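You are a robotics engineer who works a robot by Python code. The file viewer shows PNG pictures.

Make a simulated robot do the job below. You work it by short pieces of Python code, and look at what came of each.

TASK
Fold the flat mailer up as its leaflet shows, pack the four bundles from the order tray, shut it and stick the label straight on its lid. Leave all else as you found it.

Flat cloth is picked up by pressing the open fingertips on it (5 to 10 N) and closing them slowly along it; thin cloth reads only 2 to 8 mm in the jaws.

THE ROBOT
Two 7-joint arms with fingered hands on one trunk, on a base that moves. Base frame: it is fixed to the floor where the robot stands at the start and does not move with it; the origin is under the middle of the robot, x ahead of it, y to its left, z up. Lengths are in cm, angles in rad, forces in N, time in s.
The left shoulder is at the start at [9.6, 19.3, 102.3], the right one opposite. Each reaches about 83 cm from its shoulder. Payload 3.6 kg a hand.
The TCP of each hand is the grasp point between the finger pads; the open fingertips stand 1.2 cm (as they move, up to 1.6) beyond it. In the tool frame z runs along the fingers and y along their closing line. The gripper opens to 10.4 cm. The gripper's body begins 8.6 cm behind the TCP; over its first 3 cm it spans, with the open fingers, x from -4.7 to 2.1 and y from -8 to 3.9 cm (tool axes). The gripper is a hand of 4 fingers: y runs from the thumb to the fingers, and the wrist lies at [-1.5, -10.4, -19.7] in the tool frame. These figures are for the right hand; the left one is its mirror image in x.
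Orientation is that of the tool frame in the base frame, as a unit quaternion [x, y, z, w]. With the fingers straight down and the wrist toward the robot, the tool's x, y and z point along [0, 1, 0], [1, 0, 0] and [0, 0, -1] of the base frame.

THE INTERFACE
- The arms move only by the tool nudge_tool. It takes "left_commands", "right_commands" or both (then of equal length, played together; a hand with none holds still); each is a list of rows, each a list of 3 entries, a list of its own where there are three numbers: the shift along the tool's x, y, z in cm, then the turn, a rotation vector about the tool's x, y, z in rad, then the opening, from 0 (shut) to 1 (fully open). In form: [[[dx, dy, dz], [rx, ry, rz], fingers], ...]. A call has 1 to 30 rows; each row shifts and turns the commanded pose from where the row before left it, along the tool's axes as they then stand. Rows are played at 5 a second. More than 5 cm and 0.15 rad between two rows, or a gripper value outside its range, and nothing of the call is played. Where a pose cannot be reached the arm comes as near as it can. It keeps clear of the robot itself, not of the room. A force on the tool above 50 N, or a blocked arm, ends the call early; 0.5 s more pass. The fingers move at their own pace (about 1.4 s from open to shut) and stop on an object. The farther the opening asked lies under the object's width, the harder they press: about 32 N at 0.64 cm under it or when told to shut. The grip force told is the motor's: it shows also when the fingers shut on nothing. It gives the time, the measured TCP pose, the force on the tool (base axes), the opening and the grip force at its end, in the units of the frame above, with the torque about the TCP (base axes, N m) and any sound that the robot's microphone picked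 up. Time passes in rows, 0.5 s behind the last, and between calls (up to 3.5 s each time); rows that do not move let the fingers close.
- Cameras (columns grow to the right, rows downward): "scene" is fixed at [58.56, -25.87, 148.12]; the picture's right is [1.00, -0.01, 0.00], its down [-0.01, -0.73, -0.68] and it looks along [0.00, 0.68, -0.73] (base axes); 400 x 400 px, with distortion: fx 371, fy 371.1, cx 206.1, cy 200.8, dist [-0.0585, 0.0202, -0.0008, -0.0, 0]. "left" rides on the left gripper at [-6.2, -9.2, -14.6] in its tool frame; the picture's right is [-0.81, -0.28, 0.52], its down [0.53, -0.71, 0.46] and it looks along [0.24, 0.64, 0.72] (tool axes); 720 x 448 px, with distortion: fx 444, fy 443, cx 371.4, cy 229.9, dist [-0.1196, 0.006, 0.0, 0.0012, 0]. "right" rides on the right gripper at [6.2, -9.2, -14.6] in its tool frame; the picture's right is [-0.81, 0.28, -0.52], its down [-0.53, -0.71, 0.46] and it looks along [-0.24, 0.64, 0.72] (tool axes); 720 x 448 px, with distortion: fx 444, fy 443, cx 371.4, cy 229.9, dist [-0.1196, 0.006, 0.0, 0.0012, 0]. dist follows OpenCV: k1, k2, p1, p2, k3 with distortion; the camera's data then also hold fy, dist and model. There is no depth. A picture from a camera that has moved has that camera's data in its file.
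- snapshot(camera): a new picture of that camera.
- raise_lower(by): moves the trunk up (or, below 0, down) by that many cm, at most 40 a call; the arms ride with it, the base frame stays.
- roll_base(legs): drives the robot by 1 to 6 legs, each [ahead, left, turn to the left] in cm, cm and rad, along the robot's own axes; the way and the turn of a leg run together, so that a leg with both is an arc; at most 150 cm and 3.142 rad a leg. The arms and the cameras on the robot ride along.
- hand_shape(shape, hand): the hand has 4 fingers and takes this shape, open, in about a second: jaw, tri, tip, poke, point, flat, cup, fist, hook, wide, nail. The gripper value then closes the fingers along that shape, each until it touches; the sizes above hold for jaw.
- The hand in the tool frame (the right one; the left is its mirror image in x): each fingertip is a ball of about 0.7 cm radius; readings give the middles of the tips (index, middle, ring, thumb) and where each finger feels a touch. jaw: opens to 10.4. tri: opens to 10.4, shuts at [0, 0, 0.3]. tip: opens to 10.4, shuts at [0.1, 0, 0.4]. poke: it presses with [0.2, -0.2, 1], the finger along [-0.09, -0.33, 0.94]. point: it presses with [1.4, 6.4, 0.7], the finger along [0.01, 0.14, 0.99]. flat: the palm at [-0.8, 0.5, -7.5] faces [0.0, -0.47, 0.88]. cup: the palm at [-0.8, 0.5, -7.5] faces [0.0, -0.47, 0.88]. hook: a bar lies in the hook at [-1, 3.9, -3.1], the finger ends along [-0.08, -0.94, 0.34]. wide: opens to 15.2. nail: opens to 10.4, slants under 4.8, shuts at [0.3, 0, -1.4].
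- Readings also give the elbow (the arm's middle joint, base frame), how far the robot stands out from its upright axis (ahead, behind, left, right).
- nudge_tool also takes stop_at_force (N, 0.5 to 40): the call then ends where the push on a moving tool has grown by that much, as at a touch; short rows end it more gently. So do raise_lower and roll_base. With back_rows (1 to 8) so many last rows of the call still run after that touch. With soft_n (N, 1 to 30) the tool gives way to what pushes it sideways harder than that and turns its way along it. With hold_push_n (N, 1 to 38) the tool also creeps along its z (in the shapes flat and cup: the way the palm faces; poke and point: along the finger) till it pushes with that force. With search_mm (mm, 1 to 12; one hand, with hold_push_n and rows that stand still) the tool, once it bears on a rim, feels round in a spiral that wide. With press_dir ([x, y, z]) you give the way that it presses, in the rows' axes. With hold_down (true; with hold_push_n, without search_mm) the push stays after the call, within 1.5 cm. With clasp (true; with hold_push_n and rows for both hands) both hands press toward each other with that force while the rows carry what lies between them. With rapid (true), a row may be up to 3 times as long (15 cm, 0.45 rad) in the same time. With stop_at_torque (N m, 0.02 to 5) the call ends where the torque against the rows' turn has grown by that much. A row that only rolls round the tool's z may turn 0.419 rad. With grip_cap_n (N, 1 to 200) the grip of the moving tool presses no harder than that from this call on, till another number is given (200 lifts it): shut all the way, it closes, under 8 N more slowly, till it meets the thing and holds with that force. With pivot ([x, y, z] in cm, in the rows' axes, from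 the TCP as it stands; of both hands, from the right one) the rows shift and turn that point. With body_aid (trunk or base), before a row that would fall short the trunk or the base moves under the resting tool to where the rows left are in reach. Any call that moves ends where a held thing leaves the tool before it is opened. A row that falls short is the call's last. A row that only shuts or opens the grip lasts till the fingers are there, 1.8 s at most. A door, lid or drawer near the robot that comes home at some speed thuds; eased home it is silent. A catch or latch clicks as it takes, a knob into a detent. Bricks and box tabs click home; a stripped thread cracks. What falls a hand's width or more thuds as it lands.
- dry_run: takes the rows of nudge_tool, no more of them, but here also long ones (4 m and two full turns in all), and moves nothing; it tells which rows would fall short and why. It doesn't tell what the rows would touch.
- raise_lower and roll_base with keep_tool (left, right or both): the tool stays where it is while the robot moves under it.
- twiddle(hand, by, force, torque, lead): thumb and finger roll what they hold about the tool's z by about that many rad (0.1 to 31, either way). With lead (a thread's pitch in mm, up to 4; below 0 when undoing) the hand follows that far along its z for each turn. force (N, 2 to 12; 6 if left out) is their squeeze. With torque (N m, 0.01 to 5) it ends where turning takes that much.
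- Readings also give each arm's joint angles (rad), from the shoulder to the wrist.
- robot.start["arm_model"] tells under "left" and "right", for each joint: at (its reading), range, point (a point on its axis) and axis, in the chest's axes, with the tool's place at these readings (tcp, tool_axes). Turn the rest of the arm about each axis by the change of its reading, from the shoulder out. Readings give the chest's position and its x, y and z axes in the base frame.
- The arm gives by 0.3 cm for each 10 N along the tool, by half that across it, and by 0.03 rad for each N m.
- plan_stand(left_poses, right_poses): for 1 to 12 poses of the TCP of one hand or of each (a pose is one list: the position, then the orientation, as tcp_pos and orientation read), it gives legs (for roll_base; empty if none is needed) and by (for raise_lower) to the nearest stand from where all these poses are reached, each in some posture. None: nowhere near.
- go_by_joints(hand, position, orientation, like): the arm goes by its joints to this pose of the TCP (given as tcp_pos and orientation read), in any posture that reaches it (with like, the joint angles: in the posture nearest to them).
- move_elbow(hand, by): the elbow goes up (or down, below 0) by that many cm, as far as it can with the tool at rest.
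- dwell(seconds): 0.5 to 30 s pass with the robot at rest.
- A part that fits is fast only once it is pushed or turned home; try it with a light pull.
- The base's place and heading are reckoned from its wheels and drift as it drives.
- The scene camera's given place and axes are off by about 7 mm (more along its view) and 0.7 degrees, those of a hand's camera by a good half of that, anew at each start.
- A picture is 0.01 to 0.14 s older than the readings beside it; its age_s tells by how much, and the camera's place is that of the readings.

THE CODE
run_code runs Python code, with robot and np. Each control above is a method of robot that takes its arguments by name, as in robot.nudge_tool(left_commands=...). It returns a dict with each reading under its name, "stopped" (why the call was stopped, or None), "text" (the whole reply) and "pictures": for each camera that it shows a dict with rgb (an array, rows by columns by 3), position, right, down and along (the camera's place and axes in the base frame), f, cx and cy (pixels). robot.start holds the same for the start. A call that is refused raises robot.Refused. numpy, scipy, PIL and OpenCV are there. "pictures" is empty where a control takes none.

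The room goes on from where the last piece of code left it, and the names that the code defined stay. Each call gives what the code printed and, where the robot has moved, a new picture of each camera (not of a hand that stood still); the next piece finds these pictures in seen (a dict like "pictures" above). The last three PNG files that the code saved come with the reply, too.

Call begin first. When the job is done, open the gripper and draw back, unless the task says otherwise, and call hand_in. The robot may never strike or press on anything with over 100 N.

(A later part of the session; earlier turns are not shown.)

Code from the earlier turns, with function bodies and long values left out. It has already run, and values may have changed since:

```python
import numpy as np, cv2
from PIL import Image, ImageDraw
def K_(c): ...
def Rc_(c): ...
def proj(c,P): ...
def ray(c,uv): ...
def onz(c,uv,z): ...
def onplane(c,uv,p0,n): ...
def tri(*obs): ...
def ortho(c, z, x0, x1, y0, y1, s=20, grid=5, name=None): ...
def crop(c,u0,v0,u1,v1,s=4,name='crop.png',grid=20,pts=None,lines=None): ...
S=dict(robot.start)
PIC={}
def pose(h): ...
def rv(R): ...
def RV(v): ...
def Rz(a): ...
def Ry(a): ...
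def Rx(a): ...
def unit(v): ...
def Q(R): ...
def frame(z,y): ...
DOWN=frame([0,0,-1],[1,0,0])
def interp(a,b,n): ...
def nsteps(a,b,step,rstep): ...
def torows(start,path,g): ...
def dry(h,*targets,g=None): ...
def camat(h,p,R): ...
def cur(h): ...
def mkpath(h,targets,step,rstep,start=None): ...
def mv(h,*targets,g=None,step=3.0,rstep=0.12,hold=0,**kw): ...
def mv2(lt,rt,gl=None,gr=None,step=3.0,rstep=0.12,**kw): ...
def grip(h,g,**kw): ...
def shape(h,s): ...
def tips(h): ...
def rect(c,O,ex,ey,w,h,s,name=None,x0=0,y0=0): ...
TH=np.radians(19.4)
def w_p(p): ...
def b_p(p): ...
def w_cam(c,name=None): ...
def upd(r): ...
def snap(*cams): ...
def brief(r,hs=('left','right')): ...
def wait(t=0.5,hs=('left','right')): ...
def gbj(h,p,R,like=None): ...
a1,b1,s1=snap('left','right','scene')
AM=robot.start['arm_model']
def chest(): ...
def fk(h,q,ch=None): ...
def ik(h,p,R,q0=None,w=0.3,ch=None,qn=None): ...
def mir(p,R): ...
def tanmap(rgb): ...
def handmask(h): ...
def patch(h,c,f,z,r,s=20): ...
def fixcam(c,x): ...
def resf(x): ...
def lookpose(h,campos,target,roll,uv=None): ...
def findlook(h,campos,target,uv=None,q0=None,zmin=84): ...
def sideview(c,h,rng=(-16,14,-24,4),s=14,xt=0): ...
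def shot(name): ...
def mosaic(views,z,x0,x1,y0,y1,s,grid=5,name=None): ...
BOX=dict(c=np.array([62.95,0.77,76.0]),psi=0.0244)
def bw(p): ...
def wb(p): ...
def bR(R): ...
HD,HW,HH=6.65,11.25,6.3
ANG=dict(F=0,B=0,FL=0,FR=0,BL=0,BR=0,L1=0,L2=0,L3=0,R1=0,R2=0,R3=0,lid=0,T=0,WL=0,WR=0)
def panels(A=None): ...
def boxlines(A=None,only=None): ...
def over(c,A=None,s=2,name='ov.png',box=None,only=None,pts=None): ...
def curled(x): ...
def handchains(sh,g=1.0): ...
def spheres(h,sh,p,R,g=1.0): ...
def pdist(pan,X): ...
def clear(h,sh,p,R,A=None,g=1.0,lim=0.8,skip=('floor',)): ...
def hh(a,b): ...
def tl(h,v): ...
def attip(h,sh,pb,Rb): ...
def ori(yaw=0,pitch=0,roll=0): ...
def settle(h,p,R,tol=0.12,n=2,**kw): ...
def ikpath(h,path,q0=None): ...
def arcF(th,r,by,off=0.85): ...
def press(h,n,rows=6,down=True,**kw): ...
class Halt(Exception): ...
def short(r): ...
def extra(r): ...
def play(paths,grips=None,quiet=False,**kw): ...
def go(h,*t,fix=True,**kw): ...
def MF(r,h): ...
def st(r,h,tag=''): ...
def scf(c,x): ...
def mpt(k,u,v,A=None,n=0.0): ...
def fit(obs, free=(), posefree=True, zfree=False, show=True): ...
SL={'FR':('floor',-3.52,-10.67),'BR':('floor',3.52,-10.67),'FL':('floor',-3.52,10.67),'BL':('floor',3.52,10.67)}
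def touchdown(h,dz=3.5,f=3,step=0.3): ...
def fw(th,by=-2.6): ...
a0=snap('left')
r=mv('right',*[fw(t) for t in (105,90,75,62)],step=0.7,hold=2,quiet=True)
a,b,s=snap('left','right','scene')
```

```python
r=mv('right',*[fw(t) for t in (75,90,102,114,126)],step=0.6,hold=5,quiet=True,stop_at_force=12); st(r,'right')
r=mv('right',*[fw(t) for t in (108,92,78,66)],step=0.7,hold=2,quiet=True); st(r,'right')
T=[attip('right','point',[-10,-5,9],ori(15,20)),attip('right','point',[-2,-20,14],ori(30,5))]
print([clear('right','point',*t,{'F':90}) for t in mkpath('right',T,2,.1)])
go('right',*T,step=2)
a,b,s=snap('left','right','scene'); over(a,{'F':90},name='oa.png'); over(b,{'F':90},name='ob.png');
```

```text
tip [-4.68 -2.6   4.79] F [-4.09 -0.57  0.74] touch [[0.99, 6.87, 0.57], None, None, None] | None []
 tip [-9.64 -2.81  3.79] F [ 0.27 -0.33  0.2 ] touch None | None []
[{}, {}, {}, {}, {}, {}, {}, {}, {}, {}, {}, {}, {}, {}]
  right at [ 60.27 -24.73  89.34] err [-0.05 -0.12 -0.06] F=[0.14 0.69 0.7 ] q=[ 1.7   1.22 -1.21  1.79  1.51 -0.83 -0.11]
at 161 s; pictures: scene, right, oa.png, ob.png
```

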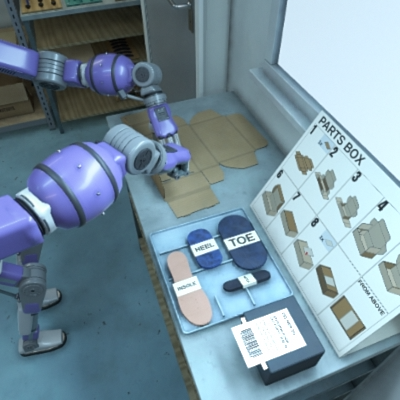

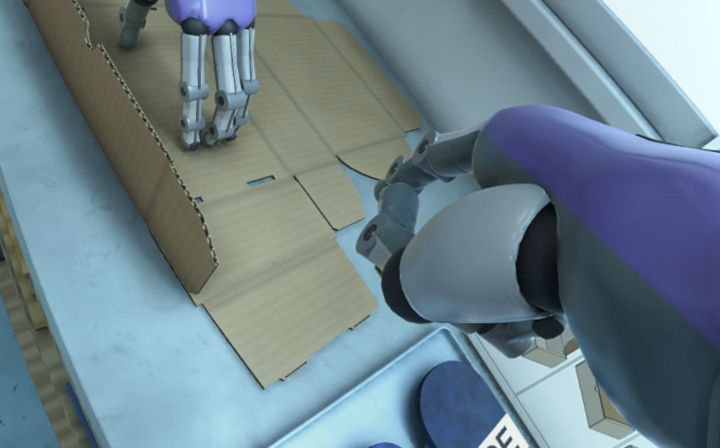

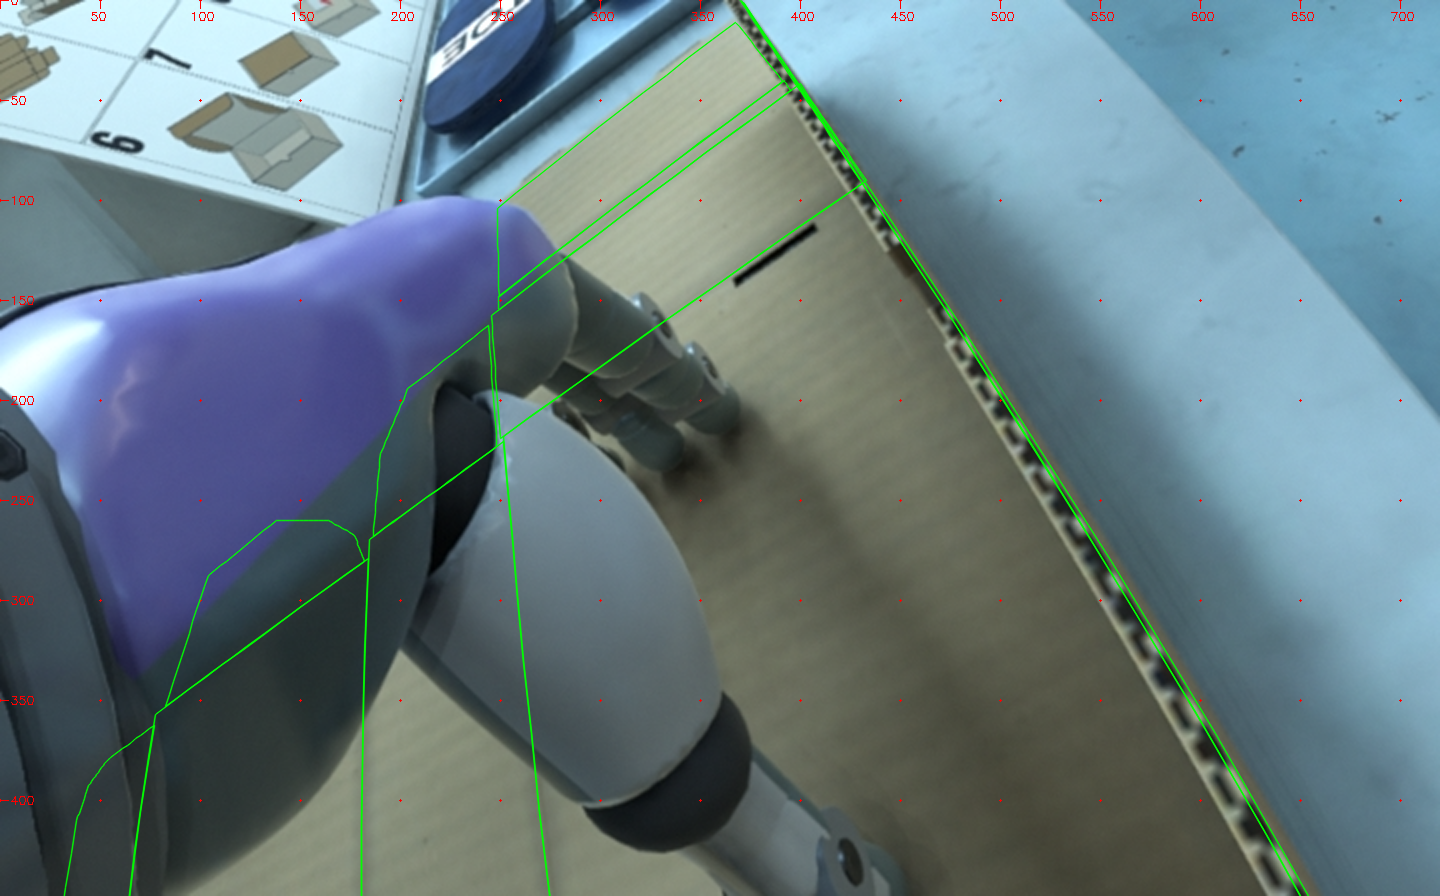

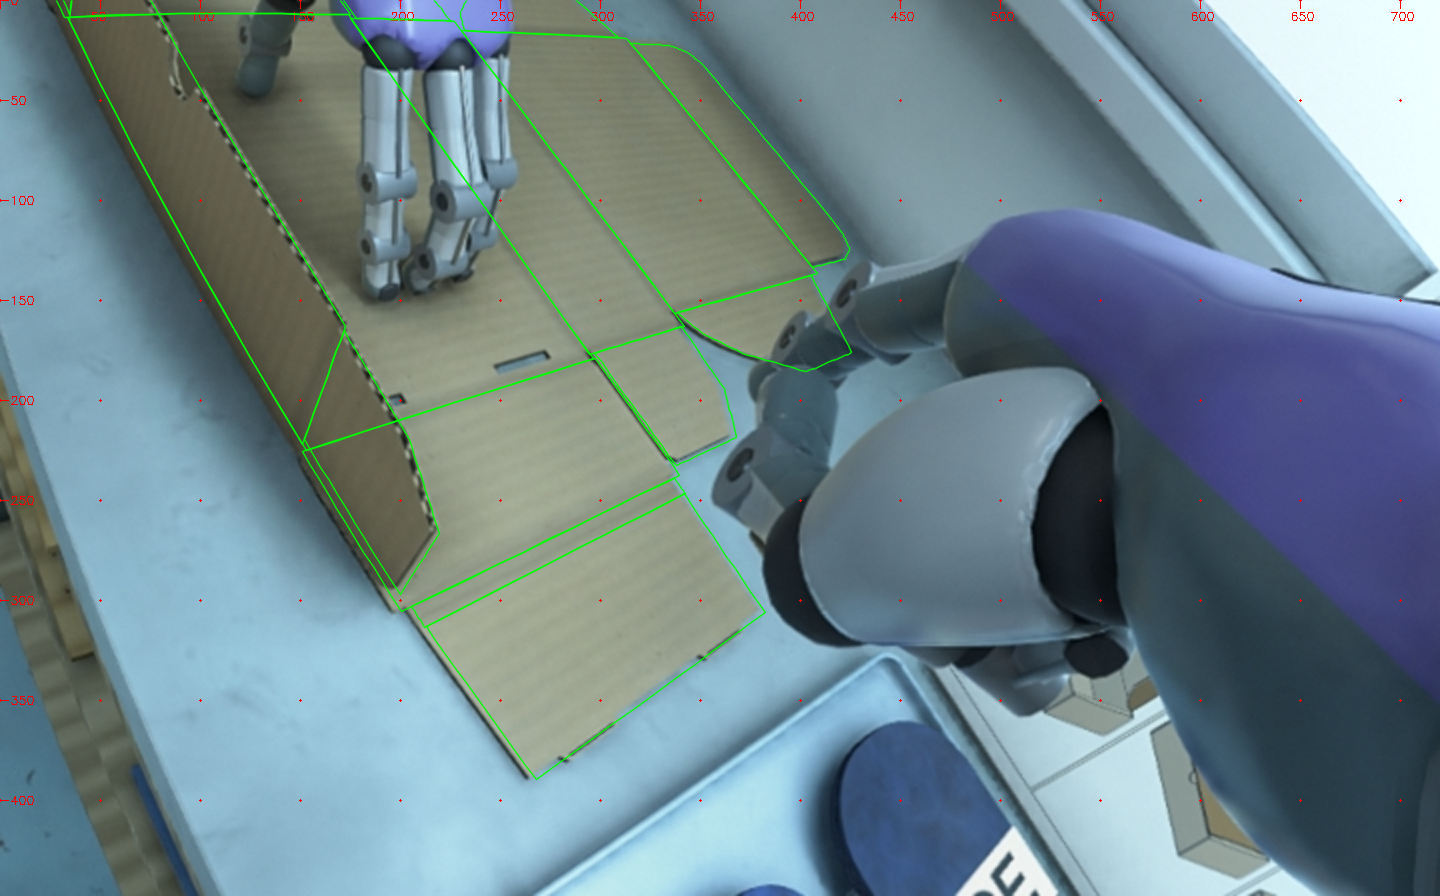

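```python
ANG['F']=90
p,R=pose('left'); go('left',(p+[0,0,10],R),(np.array([60,24,96]),ori(-40,0)),step=2)
shape('right','jaw')
PG=(bw([-HD,0,4.0]),bR(ori(0,0)))
print(clear('right','jaw',*PG,g=.45,lim=1.5))
go('right',(PG[0]+[0,0,9],PG[1]),g=0.45); go('right',PG,step=1,stop_at_force=6)
a,b,s=snap('left','right','scene'); over(a,name='oa.png'); over(b,name='ob.png');
```

```text
left at [59.94 24.08 96.05] err [-0.06  0.08  0.05] F=[ 0.05 -0.76 -0.2 ] q=[ 1.41  0.83 -0.47  1.8   1.25 -1.51 -0.11]
right jaw None [[0.6, 5.94, 0.28], [-1.12, 4.94, 0.51], [-2.78, 5.49, 0.11], [0.12, -5.58, 0.28]]
{}
  right at [57.52 -0.31 89.1 ] err [-0.23 -0.04  0.05] F=[0.13 0.06 0.1 ] q=[ 1.77  0.52 -1.31  1.98  0.71 -1.56  1.24]
  right at [57.64 -0.42 80.09] err [-0.11 -0.14  0.04] F=[-0.44 -0.06 -0.2 ] q=[ 1.62  0.51 -1.41  1.89  0.53 -1.4   1.26]
at 178 s; pictures: scene, right, left, oa.png, ob.png
```

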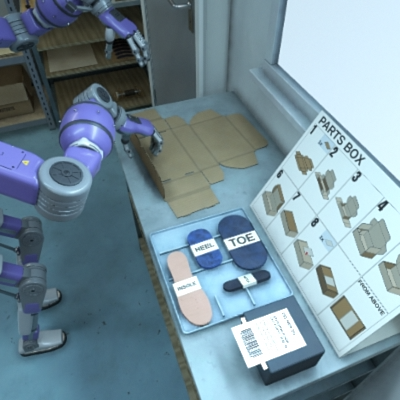

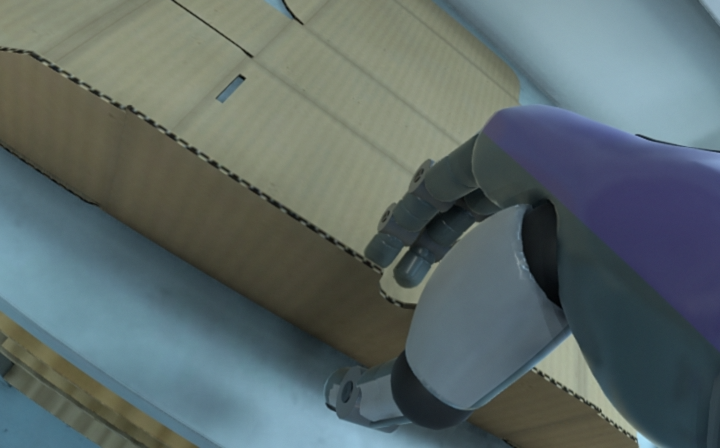

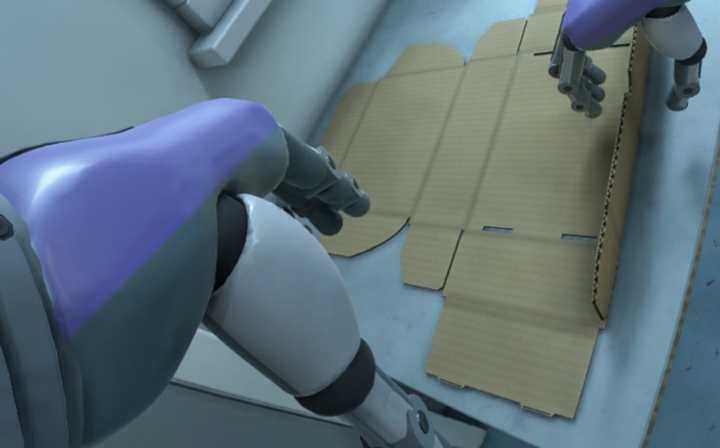

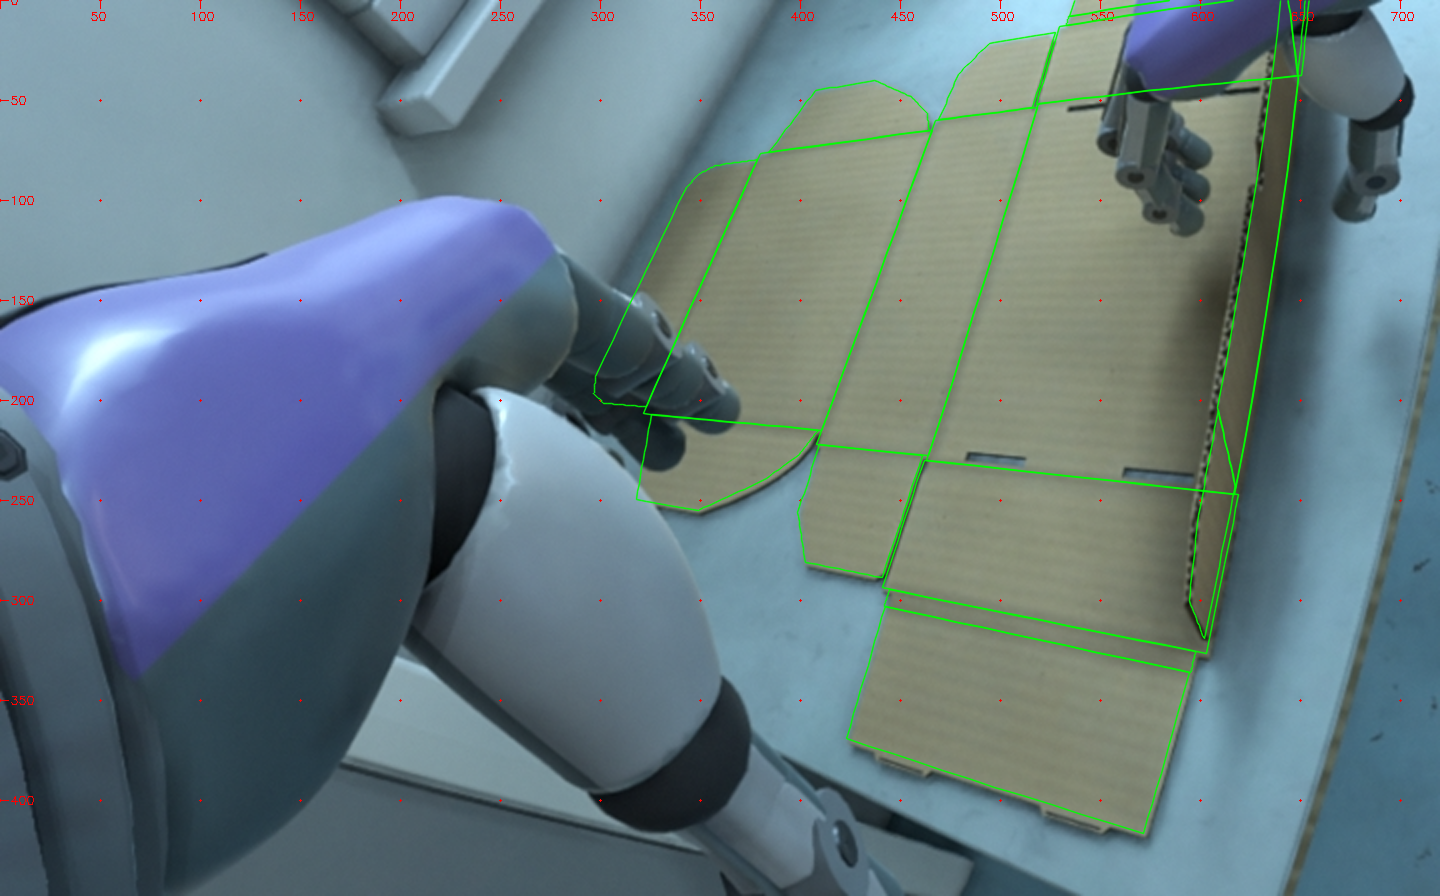

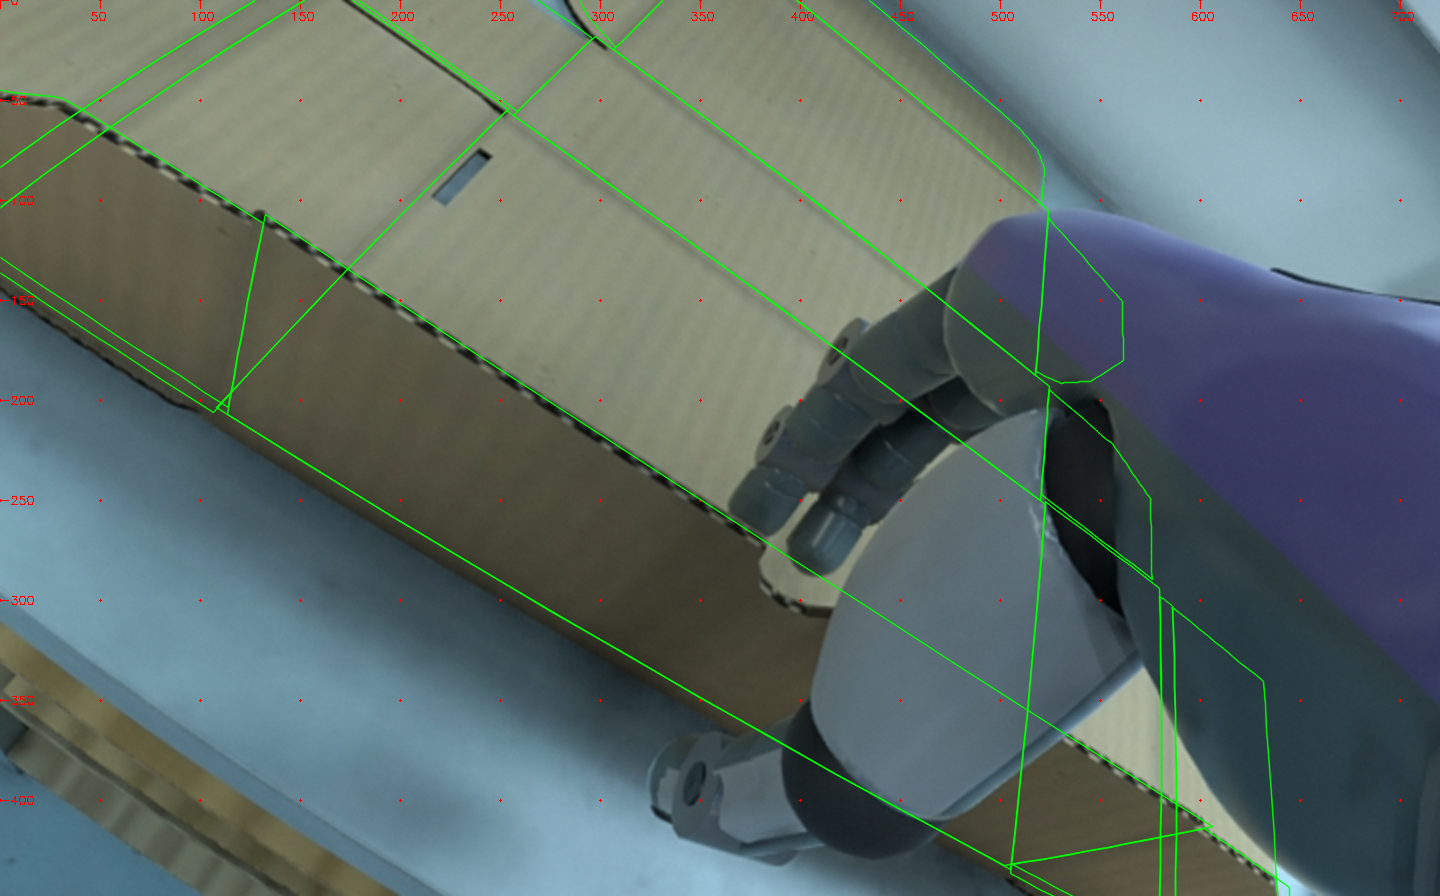

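```python
grip('right',0.0,grip_cap_n=10)
def carry(h,c_new,psi_new,step=0.8,**kw):
    p,R=pose(h); d=psi_new-BOX['psi']; c_new=np.r_[c_new[:2],BOX['c'][2]]
    r=mv(h,(c_new+Rz(d)@(p-BOX['c']),Rz(d)@R),step=step,rstep=0.03,hold=2,**kw); BOX['c']=c_new; BOX['psi']=psi_new; return r
carry('right',[59.3,1.5],0.0244,stop_at_force=10)
a,b,s=snap('left','right','scene'); over(a,name='oa.png');
```

```text
t=182.1 stop=None
  right p=[57.66 -0.4  80.1 ] F=[-0.98 -0.08  0.2 ] T=[-0.03 -0.03  0.01] w=0.00 gf=10.1
  ! left_mean force: [-0.07, -0.02, -0.1]
  ! right_mean force: [-0.1, 0.22, 0.16]
  ! right_touch: [[0.58, -0.12, 0.41], [-1.11, -0.18, 0.56], [-2.8, -0.18, 0.1], [0.05, -0.57, 0.27]]
t=184.9 stop=None
  right p=[52.72  1.39 80.22] F=[0.03 0.09 0.3 ] T=[ 0.01 -0.01  0.03] w=0.00 gf=10.4
  ! left_mean force: [0.09, -0.48, -0.43]
  ! right_mean force: [0.31, -0.22, 0.1]
  ! right_touch: [[0.79, 0.07, 0.45], [-0.97, -0.15, 0.59], [-2.56, -0.36, 0.03], [-0.03, -0.32, 0.3]]
  right err p=[0.17 0.17 0.12] r=[ 0.   -0.01 -0.  ] q=[ 1.57  0.46 -1.44  2.03  0.44 -1.61  1.45]
at 185 s; pictures: scene, right, oa.png
```

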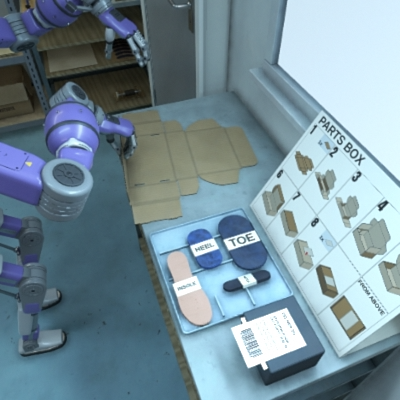

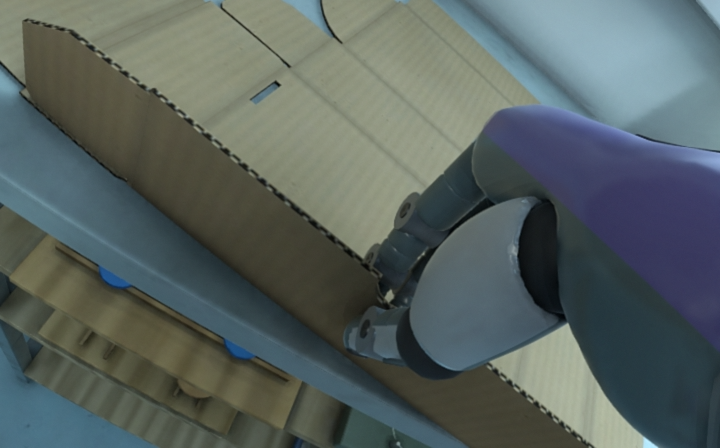

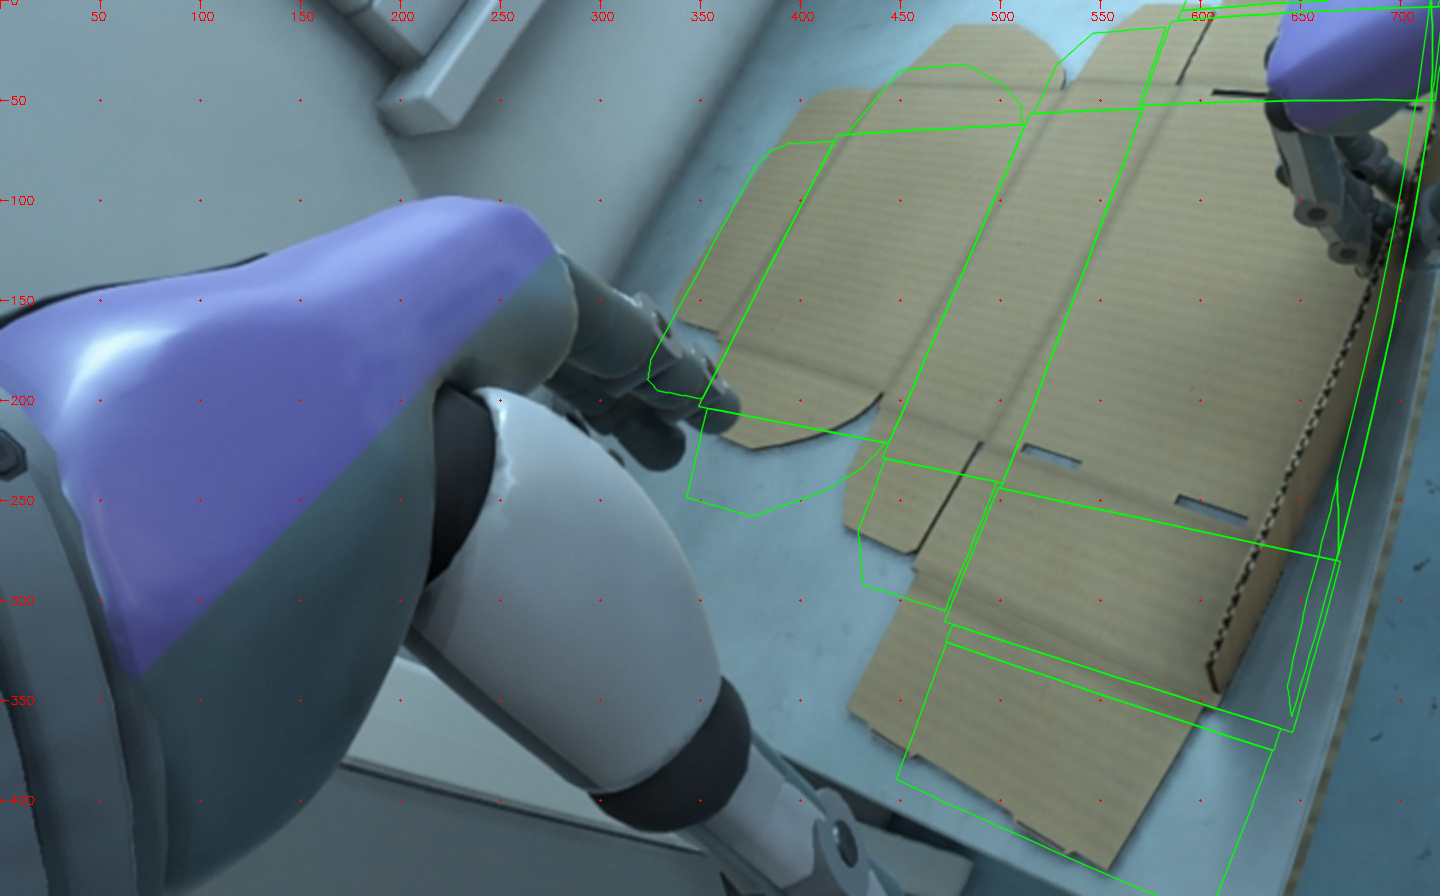

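```python
fit([(a,SL['BL']+(.15,),(526,228)),(a,SL['FL']+(.15,),(606,255)),(a,('L3',5.95,-6.1),(553,434)),(a,('L3',5.95,6.1),(425,354)),(a,('WL',5.4,5.8),(376,224)),(a,('BL',6.2,4.5),(422,262)),(a,('WR',5.4,5.8),(503,12))])
carry('right',[59.3,1.5],0.0244,stop_at_force=10)
grip('right',0.45)
a,b,s=snap('left','right','scene'); over(a,name='oa.png');
```

```text
fit c [59.34  0.73 76.05] psi -6.44 deg {} res [-0.9 -1.  -0.1 -1.3  2.3  1.  -1.7  0.1 -0.8  0.8 -0.6  0.1  4.2 -0.5]
t=188.8 stop=None
  right p=[52.64  1.16 80.14] F=[ 0.24 -0.83  0.  ] T=[ 0.02 -0.02 -0.07] w=0.00 gf=9.6
  ! left_mean force: [-0.23, -0.01, 0.16]
  ! right_mean force: [0.32, -0.01, -0.17]
  ! right_touch: [[0.71, 0.24, 0.3], [-0.96, -0.17, 0.42], -, [-0.1, -0.26, 0.12]]
  right err p=[-0.01 -0.09 -0.08] r=[-0. -0. -0.] q=[ 1.6   0.52 -1.47  2.05  0.47 -1.49  1.35]
t=190.5 stop=None
  right p=[52.63  1.16 80.14] F=[0.73 0.27 0.5 ] T=[-0.01  0.01  0.02] w=4.60 gf=0.0
  ! left_mean force: [0.25, 0.1, -0.22]
  ! right_mean force: [-0.19, 0.02, 0.24]
at 191 s; pictures: scene, right, oa.png
```

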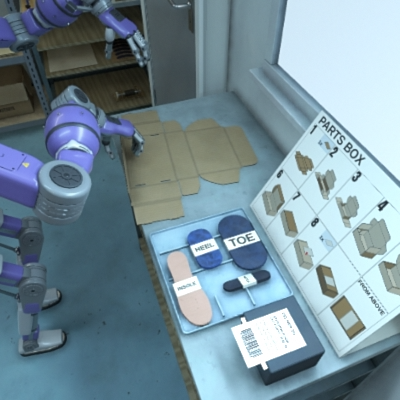

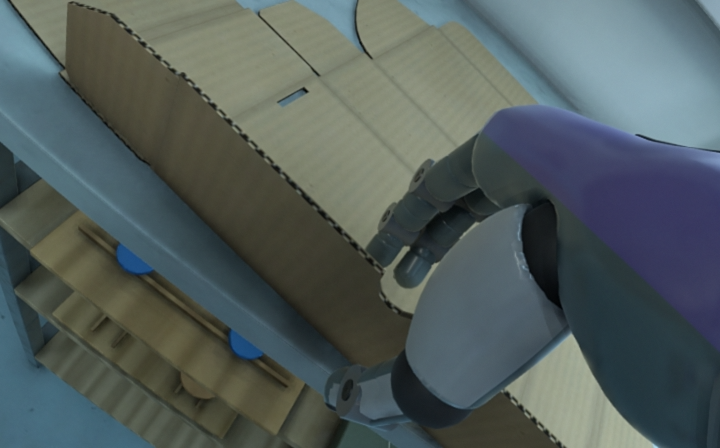

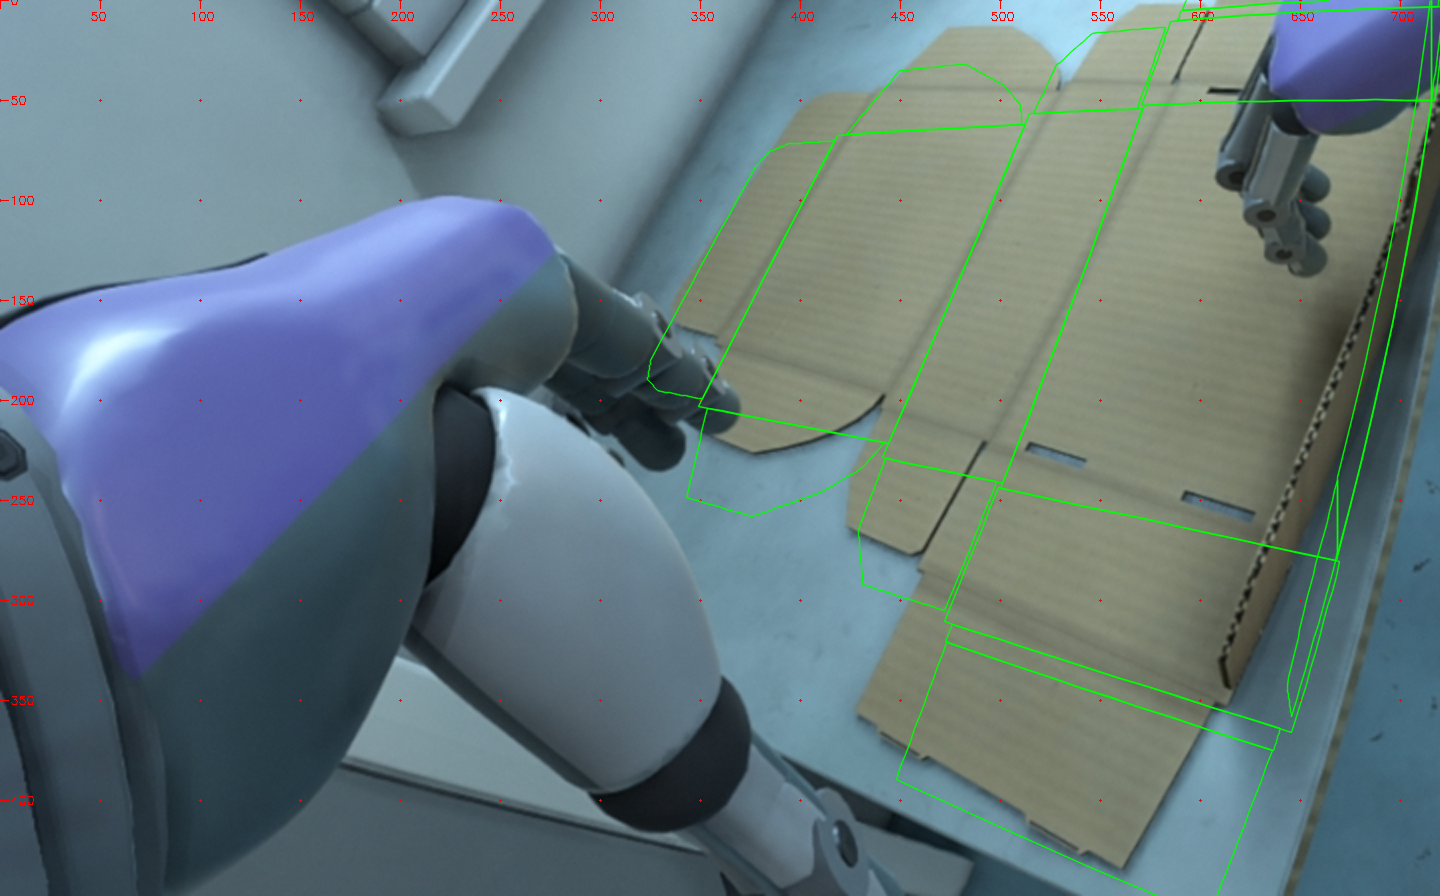

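```python
fit([(a,SL['BL']+(.15,),(528.5,227.5)),(a,SL['FL']+(.15,),(609,253)),(a,('L3',5.95,-6.1),(561,433)),(a,('L3',5.95,6.1),(429,357)),(a,('WL',5.4,5.8),(376,226)),(a,('BL',6.2,4.5),(424,262)),(a,('WR',5.4,5.8),(502,12))])
p,R=pose('right'); go('right',(p+[0,0,9],R),([62,-4,93],DOWN))
shape('right','hook'); print(S['right_gripper_width'])
bs=findlook('left',[63,19,96],[66,-4,94],uv=(560,200)); 
for b_ in bs[:3]: print(b_[0],b_[2],b_[4],hh(('left','jaw',b_[2],b_[3]),('right','jaw',*pose('right'))))
bs=findlook('left',[63,22,99],[66,-4,94],uv=(600,200)); 
for b_ in bs[:3]: print(b_[0],b_[2],b_[4],hh(('left','jaw',b_[2],b_[3]),('right','jaw',*pose('right'))))
```

```text
fit c [59.35  0.55 76.05] psi -5.41 deg {} res [-1.2 -1.2  0.1 -1.4  1.5  1.4 -1.7 -1.4 -0.   0.7 -0.5  1.2  2.4  0.5]
  right at [62.05 -3.97 93.04] err [0.05 0.03 0.04] F=[-0.08 -0.82  0.2 ] q=[ 1.84  0.55 -1.24  1.86  0.79 -1.59  1.18]
right hook None [[0.73, 3.53, -1.55], [-1.01, 3.98, -0.81], [-2.86, 3.35, -1.36], [5.01, 4.96, -4.31]]
4.02
1.212729369956558 [63.03  3.27 86.58] [ 1.2   0.24 -0.3   1.02  1.69 -1.3   0.34] (7.0, 'index', 'index')
1.2603562394211762 [65.47  3.6  86.35] [ 1.29  0.19 -0.25  0.85  1.67 -1.31 -0.02] (6.6, 'index', 'index')
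1.4320567309506516 [67.88  3.88 86.85] [ 1.39  0.15 -0.21  0.69  1.66 -1.31 -0.39] (6.3, 'index', 'index')
1.0822161818088007 [63.76  8.21 86.94] [ 1.25  0.35 -0.33  1.08  1.61 -1.34  0.37] (10.3, 'index', 'index')
1.1071739631241013 [66.52  8.5  87.1 ] [ 1.33  0.3  -0.3   0.94  1.6  -1.32  0.01] (10.0, 'index', 'index')
1.2559409632312855 [69.12  8.61 88.07] [ 1.41  0.26 -0.26  0.8   1.6  -1.3  -0.33] (9.8, 'index', 'index')
at 197 s; pictures: scene, right
```

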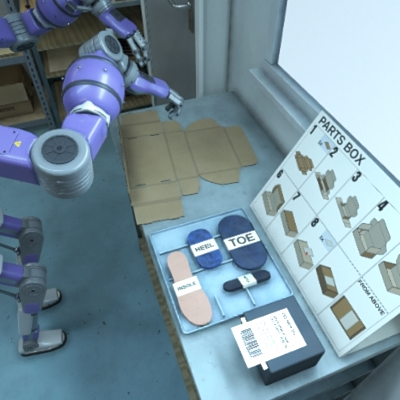

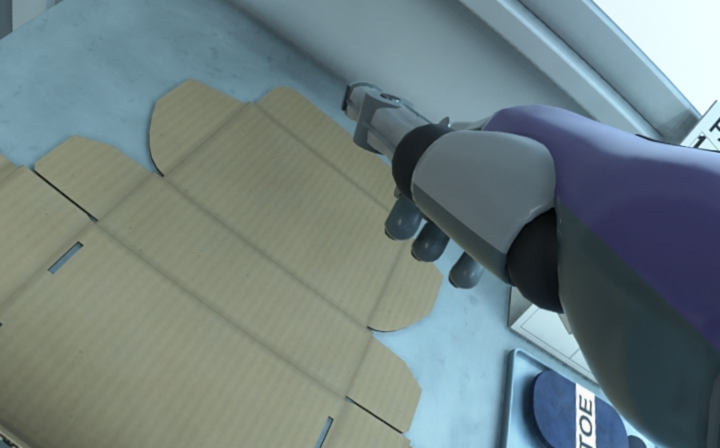

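```python
go('right',([62,-4,100],DOWN))
b_=findlook('left',[64,17,101],[65,-4,101],uv=(560,200))[0]; print(hh(('left','jaw',b_[2],b_[3]),('right','jaw',*pose('right'))))
go('left',(b_[2]+[0,8,2],b_[3]),(b_[2],b_[3]))
c1=snap('left'); i1=sideview(c1,'right',rng=(-7,9,-6,2),s=80,xt=-1)
shape('right','nail'); grip('right',0.3,grip_cap_n=200); c2=snap('left'); i2=sideview(c2,'right',rng=(-7,9,-6,2),s=80,xt=0.1); print(S['right_fingertips'])
Image.fromarray(np.vstack([i1,i2])).save('m.png')
```

```text
right at [ 61.97  -3.88 100.13] err [-0.03  0.12  0.13] F=[-0.07 -0.5   1.  ] q=[ 1.96  0.52 -1.16  1.84  0.91 -1.69  1.14]
(6.5, 'index', 'index')
  left at [62.62  0.71 92.97] err [-0.07  0.15 -0.01] F=[ 0.13  0.06 -0.1 ] q=[ 1.27  0.22 -0.32  1.07  1.75 -1.34  0.45]
right nail None [[-0.02, 5.8, 0.17], [-0.85, -0.26, -4.49], [-2.46, -0.57, -5.4], [0.4, -5.53, 0.3]]
t=212.3 stop=None
  right p=[ 61.98  -3.88 100.11] F=[ 0.1   0.28 -0.2 ] T=[0.   0.03 0.  ] w=3.12 gf=0.1
  ! left_mean force: [-0.07, 0.04, -0.09]
  ! right_mean force: [0.02, 0.14, 0.0]
[[0.26, 2.33, -1.39], [-0.79, -0.44, -4.71], [-2.52, -0.71, -5.44], [0.14, -2.29, -1.44]]
at 212 s; pictures: scene, right, left, m.png
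```

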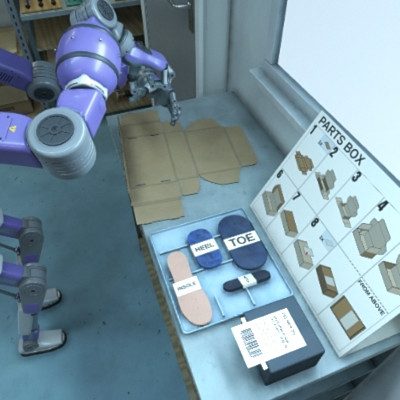

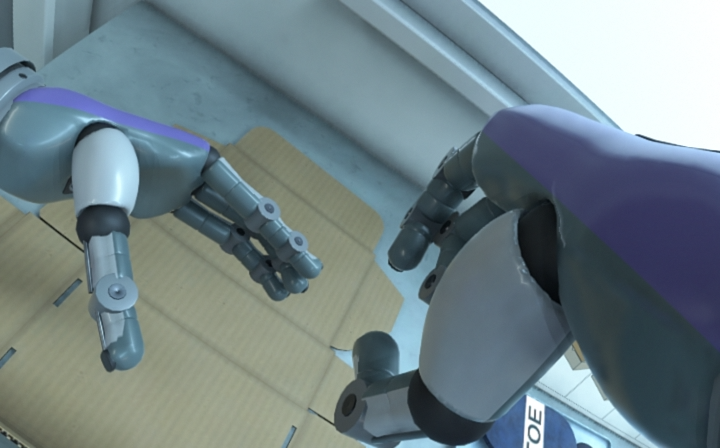

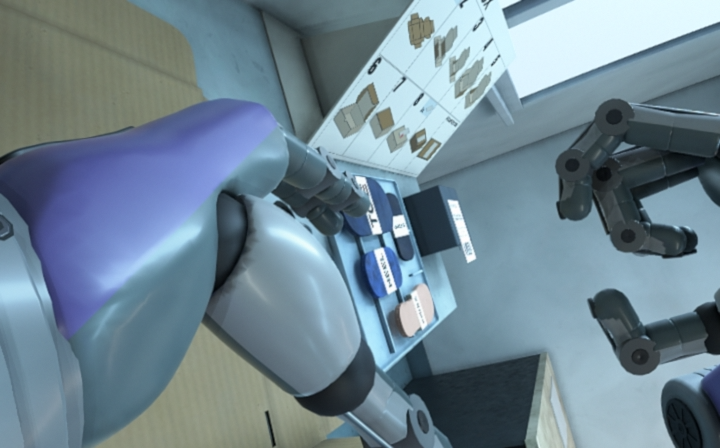

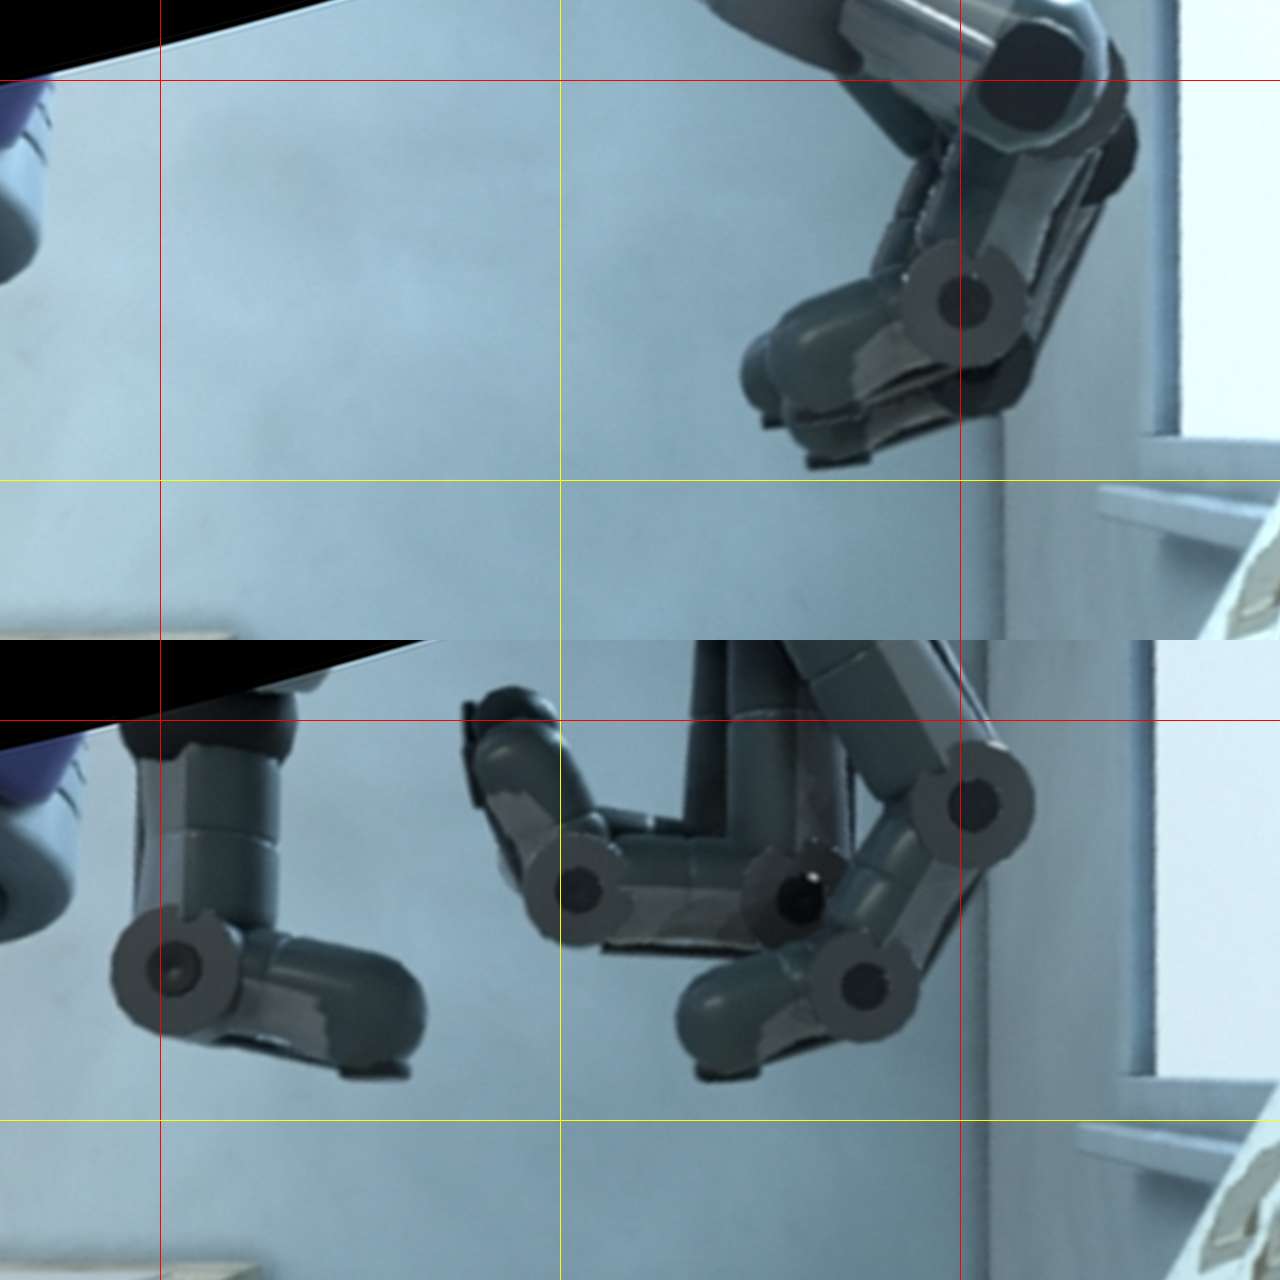

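```python
lib9 = r'''
def chest_for(x,y,hd,z):
    ahead=np.interp(z,[92,103.4,114.2,131],[10,7.96,5.6,0]); t=np.radians(np.interp(z,[92,103.4,114.2,131],[42,36.8,30.8,15])); Rh=Rz(np.radians(hd))
    return np.array([x,y,z])+Rh@[ahead,0,0],Rh@Ry(t)
def basepose():
    x,y,h=S['robot x, y, heading']; p=w_p([x,y,0]); return p[0],p[1],np.degrees(h-TH)
SEEDS=[np.array(v) for v in ([1.5,0.8,-0.7,1.8,1.1,-1.2,0.5],[1.3,0.4,-0.6,1.1,1.5,-1.1,-0.6],[1.0,0.9,-1.3,2.0,-0.3,-0.8,1.3])]
def margin(h,q):
    lo,hi=np.array(AM[h]['range']).T; return min((q-lo).min(),(hi-q).min())
def reach(h,path,ch,seed=None):
    q=SEEDS[0] if seed is None else seed; worst=0; mg=9; qs=[]
    for p,R in path:
        q,ep,er=ik(h,p,R,q,w=0.1,ch=ch); worst=max(worst,ep+er*30); mg=min(mg,margin(h,q)); qs.append(q)
    return round(worst,2),round(mg,2),qs
def drive_to(x,y,hd,**kw):
    x0,y0,h0=basepose(); d=Rz(-np.radians(h0))@[x-x0,y-y0,0]; legs=[]
    if np.hypot(d[0],d[1])>0.3: legs.append([float(d[0]),float(d[1]),0])
    if abs(hd-h0)>0.5: legs.append([0,0,float(np.radians(hd-h0))])
    r=upd(robot.roll_base(legs=legs,**kw)); brief(r); print('base',np.round(basepose(),1),'stands out',S['stands out']); return r
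'''
open('lib9.py','w').write(lib9); exec(lib9)
print(basepose())
def wingA(th):  # back wall angle and the elastic bends it brings when pushed at the wing
    k=min(1,th/30); return {'B':th,'lid':15*k,'WL':7*k}
def wingpose(th,u=7.0,w=2.3,yaw=-95,pit=30):
    A=wingA(th); tip=mpt('WL',w,u,A,-0.85); tip[2]=max(tip[2],0.85)
    return attip('left','point',tip,ori(yaw,pit))
LP=[wingpose(t) for t in (0,20,45,70,95,110)]
for t,l in zip((0,20,45,70,95,110),LP): print(t,l[0],clear('left','point',*l,wingA(t)))
RP=[(bw([-HD,0,4]),bR(ori())),(bw([-HD+4,0,18]),bR(ori(0,-20))),attip('right','point',[2,5,0.9],ori(0,0))]
for stn in [(20,1,0,108),(20,12,-20,108),(20,25,-25,108),(22,30,-30,108),(20,35,-35,110),(24,20,-20,108),(24,30,-30,112)]:
    ch=chest_for(*stn); print(stn,reach('left',LP,ch,SEEDS[1])[:2],reach('right',RP,ch)[:2])
```

```text
(np.float64(5.302887620810513), np.float64(1.3364016061087085), np.float64(0.8254101681180601))
0 [82.8  16.36 73.58] {'WL:index': 0.0, 'table:index': 0.2, 'table:middle': -0.5, 'table:ring': -0.5, 'table:thumb': -0.5}
20 [81.82 16.51 77.81] {'WL:index': -0.7, 'WL:thumb': 0.4}
45 [77.97 16.9  82.96] {'WL:index': -0.7, 'WL:thumb': 0.6}
70 [72.87 17.38 85.57] {'WL:index': 0.0, 'WL:thumb': 0.7}
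95 [67.16 17.92 85.77] {'WL:index': 0.0}
110 [63.88 18.24 84.7 ] {'WL:index': 0.0}
(20, 1, 0, 108) (np.float64(4.74), np.float64(0.16)) (np.float64(1.1), np.float64(0.04))
(20, 12, -20, 108) (np.float64(0.0), np.float64(0.41)) (np.float64(1.62), np.float64(0.04))
(20, 25, -25, 108) (np.float64(0.0), np.float64(0.39)) (np.float64(1.73), np.float64(0.04))
(22, 30, -30, 108) (np.float64(0.0), np.float64(0.29)) (np.float64(0.46), np.float64(0.04))
(20, 35, -35, 110) (np.float64(0.0), np.float64(0.4)) (np.float64(0.0), np.float64(0.1))
(24, 20, -20, 108) (np.float64(0.0), np.float64(0.29)) (np.float64(8.56), np.float64(0.04))
(24, 30, -30, 112) (np.float64(0.0), np.float64(0.31)) (np.float64(0.0), np.float64(0.04))
at 212 s; pictures: none, as the robot has not moved
```

```python
s=PIC['scene']; print('toes',onz(s1,[(62,297),(66,340)],3)); 
print('knees',onplane(s1,[(52,228)],[0,1.3+10,0],[0,1,0]),onplane(s1,[(55,270)],[0,1.3-10,0],[0,1,0]))
FT=np.array([-1.09,9.93,-1.27])
def flatR(yaw,slope,roll):
    # flat hand: fingers slope down by 'slope'; then the whole is rolled with the back wall about the box's y
    return Ry(-np.radians(roll))@ori(yaw,37-slope)
def wingA(th):
    k=min(1,th/30); return {'B':th,'lid':15*k,'WL':12*k}
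def wingpose(th,u=7.5,by=10.3,yaw=-90,slope=15):
    A=wingA(th); roll=min(th+A['lid'],35)+max(0,th+A['lid']-35)*0.3; Rb=flatR(yaw,slope,roll)
    o,U,V,N,_=panels(A)['lid']; tip=o+u*U+by*V
    d=max((Rb@tl('left',np.array(t)-FT))@N for t in ([1.15,9.55,-2.26],FT,[-3.21,8.85,-1.36]))
    return attip('left',FT,tip-N*(0.85+d),Rb)
ths=(15,30,45,60,75,90,100); LP=[wingpose(t) for t in ths]
for t,l in zip(ths,LP): print(t,l[0],clear('left','flat',*l,wingA(t)))
RP=[(bw([-HD,0,4]),bR(ori())),(bw([-HD+4,0,20]),bR(ori(0,-22))),(bw([-4.5,3,1.1]),bR(ori()))]
for stn in [(20,25,-25,110),(18,30,-30,110),(20,35,-35,110),(18,35,-35,113),(20,40,-40,112),(16,30,-30,108)]:
    ch=chest_for(*stn); a_,b_=reach('left',LP,ch,SEEDS[1]),reach('right',RP,ch); print(stn,a_[:2],b_[:2],a_[2][0],a_[2][-1],b_[2][1])
```

```text
toes [[ 14.22   9.82   3.  ]
 [ 13.9  -10.41   3.  ]]
knees [[22.79 11.3  45.44]] [[22.88 -8.7  47.34]]
15 [82.2  17.5  74.11] {'lid:index': 0.4, 'lid:middle': 0.7, 'WL:index': -1.0, 'WL:middle': -0.9, 'WL:ring': -0.6}
30 [81.95 17.52 78.63] {'lid:index': 0.4, 'WL:index': -0.5, 'WL:middle': -0.1, 'WL:ring': 0.4}
45 [80.38 17.67 81.52] {'lid:index': 0.4, 'WL:index': -0.4, 'WL:middle': 0.3}
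60 [78.14 17.88 83.94] {'lid:index': 0.4, 'WL:index': -0.3, 'WL:middle': 0.8, 'WL:thumb': 0.5}
75 [75.36 18.14 85.73] {'lid:index': 0.4, 'WL:index': -0.1, 'WL:thumb': 0.3}
90 [72.2  18.44 86.74] {'lid:index': 0.4, 'WL:index': 0.1, 'WL:thumb': 0.2}
100 [69.97 18.65 86.92] {'lid:index': 0.4, 'WL:index': 0.2, 'WL:thumb': 0.2}
(20, 25, -25, 110) (np.float64(0.0), np.float64(0.14)) (np.float64(0.48), np.float64(0.04)) [ 1.01  0.66 -0.34  1.44  1.6  -1.   -1.5 ] [ 0.42  0.78 -0.02  2.37  1.09 -0.68 -1.33] [ 1.9   0.53 -0.96  2.04  1.34 -1.97  0.99]
(18, 30, -30, 110) (np.float64(0.0), np.float64(0.19)) (np.float64(0.0), np.float64(0.04)) [ 1.05  0.65 -0.35  1.37  1.58 -0.95 -1.47] [ 0.5   0.74 -0.08  2.33  0.93 -0.7  -1.2 ] [ 1.87  0.44 -0.91  1.84  1.24 -1.97  0.74]
(20, 35, -35, 110) (np.float64(0.0), np.float64(0.13)) (np.float64(0.0), np.float64(0.04)) [ 0.98  0.69 -0.36  1.48  1.51 -0.84 -1.33] [ 0.5   0.68 -0.13  2.39  0.68 -0.75 -1.02] [ 1.86  0.44 -0.87  1.77  1.21 -1.96  0.58]
(18, 35, -35, 113) (np.float64(0.0), np.float64(0.27)) (np.float64(0.0), np.float64(0.11)) [ 1.01  0.61 -0.35  1.27  1.57 -0.86 -1.52] [ 0.48  0.64 -0.13  2.25  0.78 -0.67 -1.19] [ 1.79  0.4  -0.9   1.68  1.13 -1.89  0.52]
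(20, 40, -40, 112) (np.float64(0.0), np.float64(0.2)) (np.float64(0.0), np.float64(0.16)) [ 0.97  0.67 -0.38  1.4   1.49 -0.76 -1.33] [ 0.51  0.59 -0.17  2.31  0.54 -0.74 -0.99] [ 1.86  0.4  -0.93  1.59  1.18 -1.85  0.38]
(16, 30, -30, 108) (np.float64(0.0), np.float64(0.21)) (np.float64(0.0), np.float64(0.04)) [ 1.13  0.65 -0.34  1.33  1.59 -0.99 -1.47] [ 0.6   0.78 -0.07  2.31  0.99 -0.72 -1.18] [ 1.96  0.4  -0.92  1.74  1.25 -1.97  0.72]
at 212 s; pictures: none, as the robot has not moved
```

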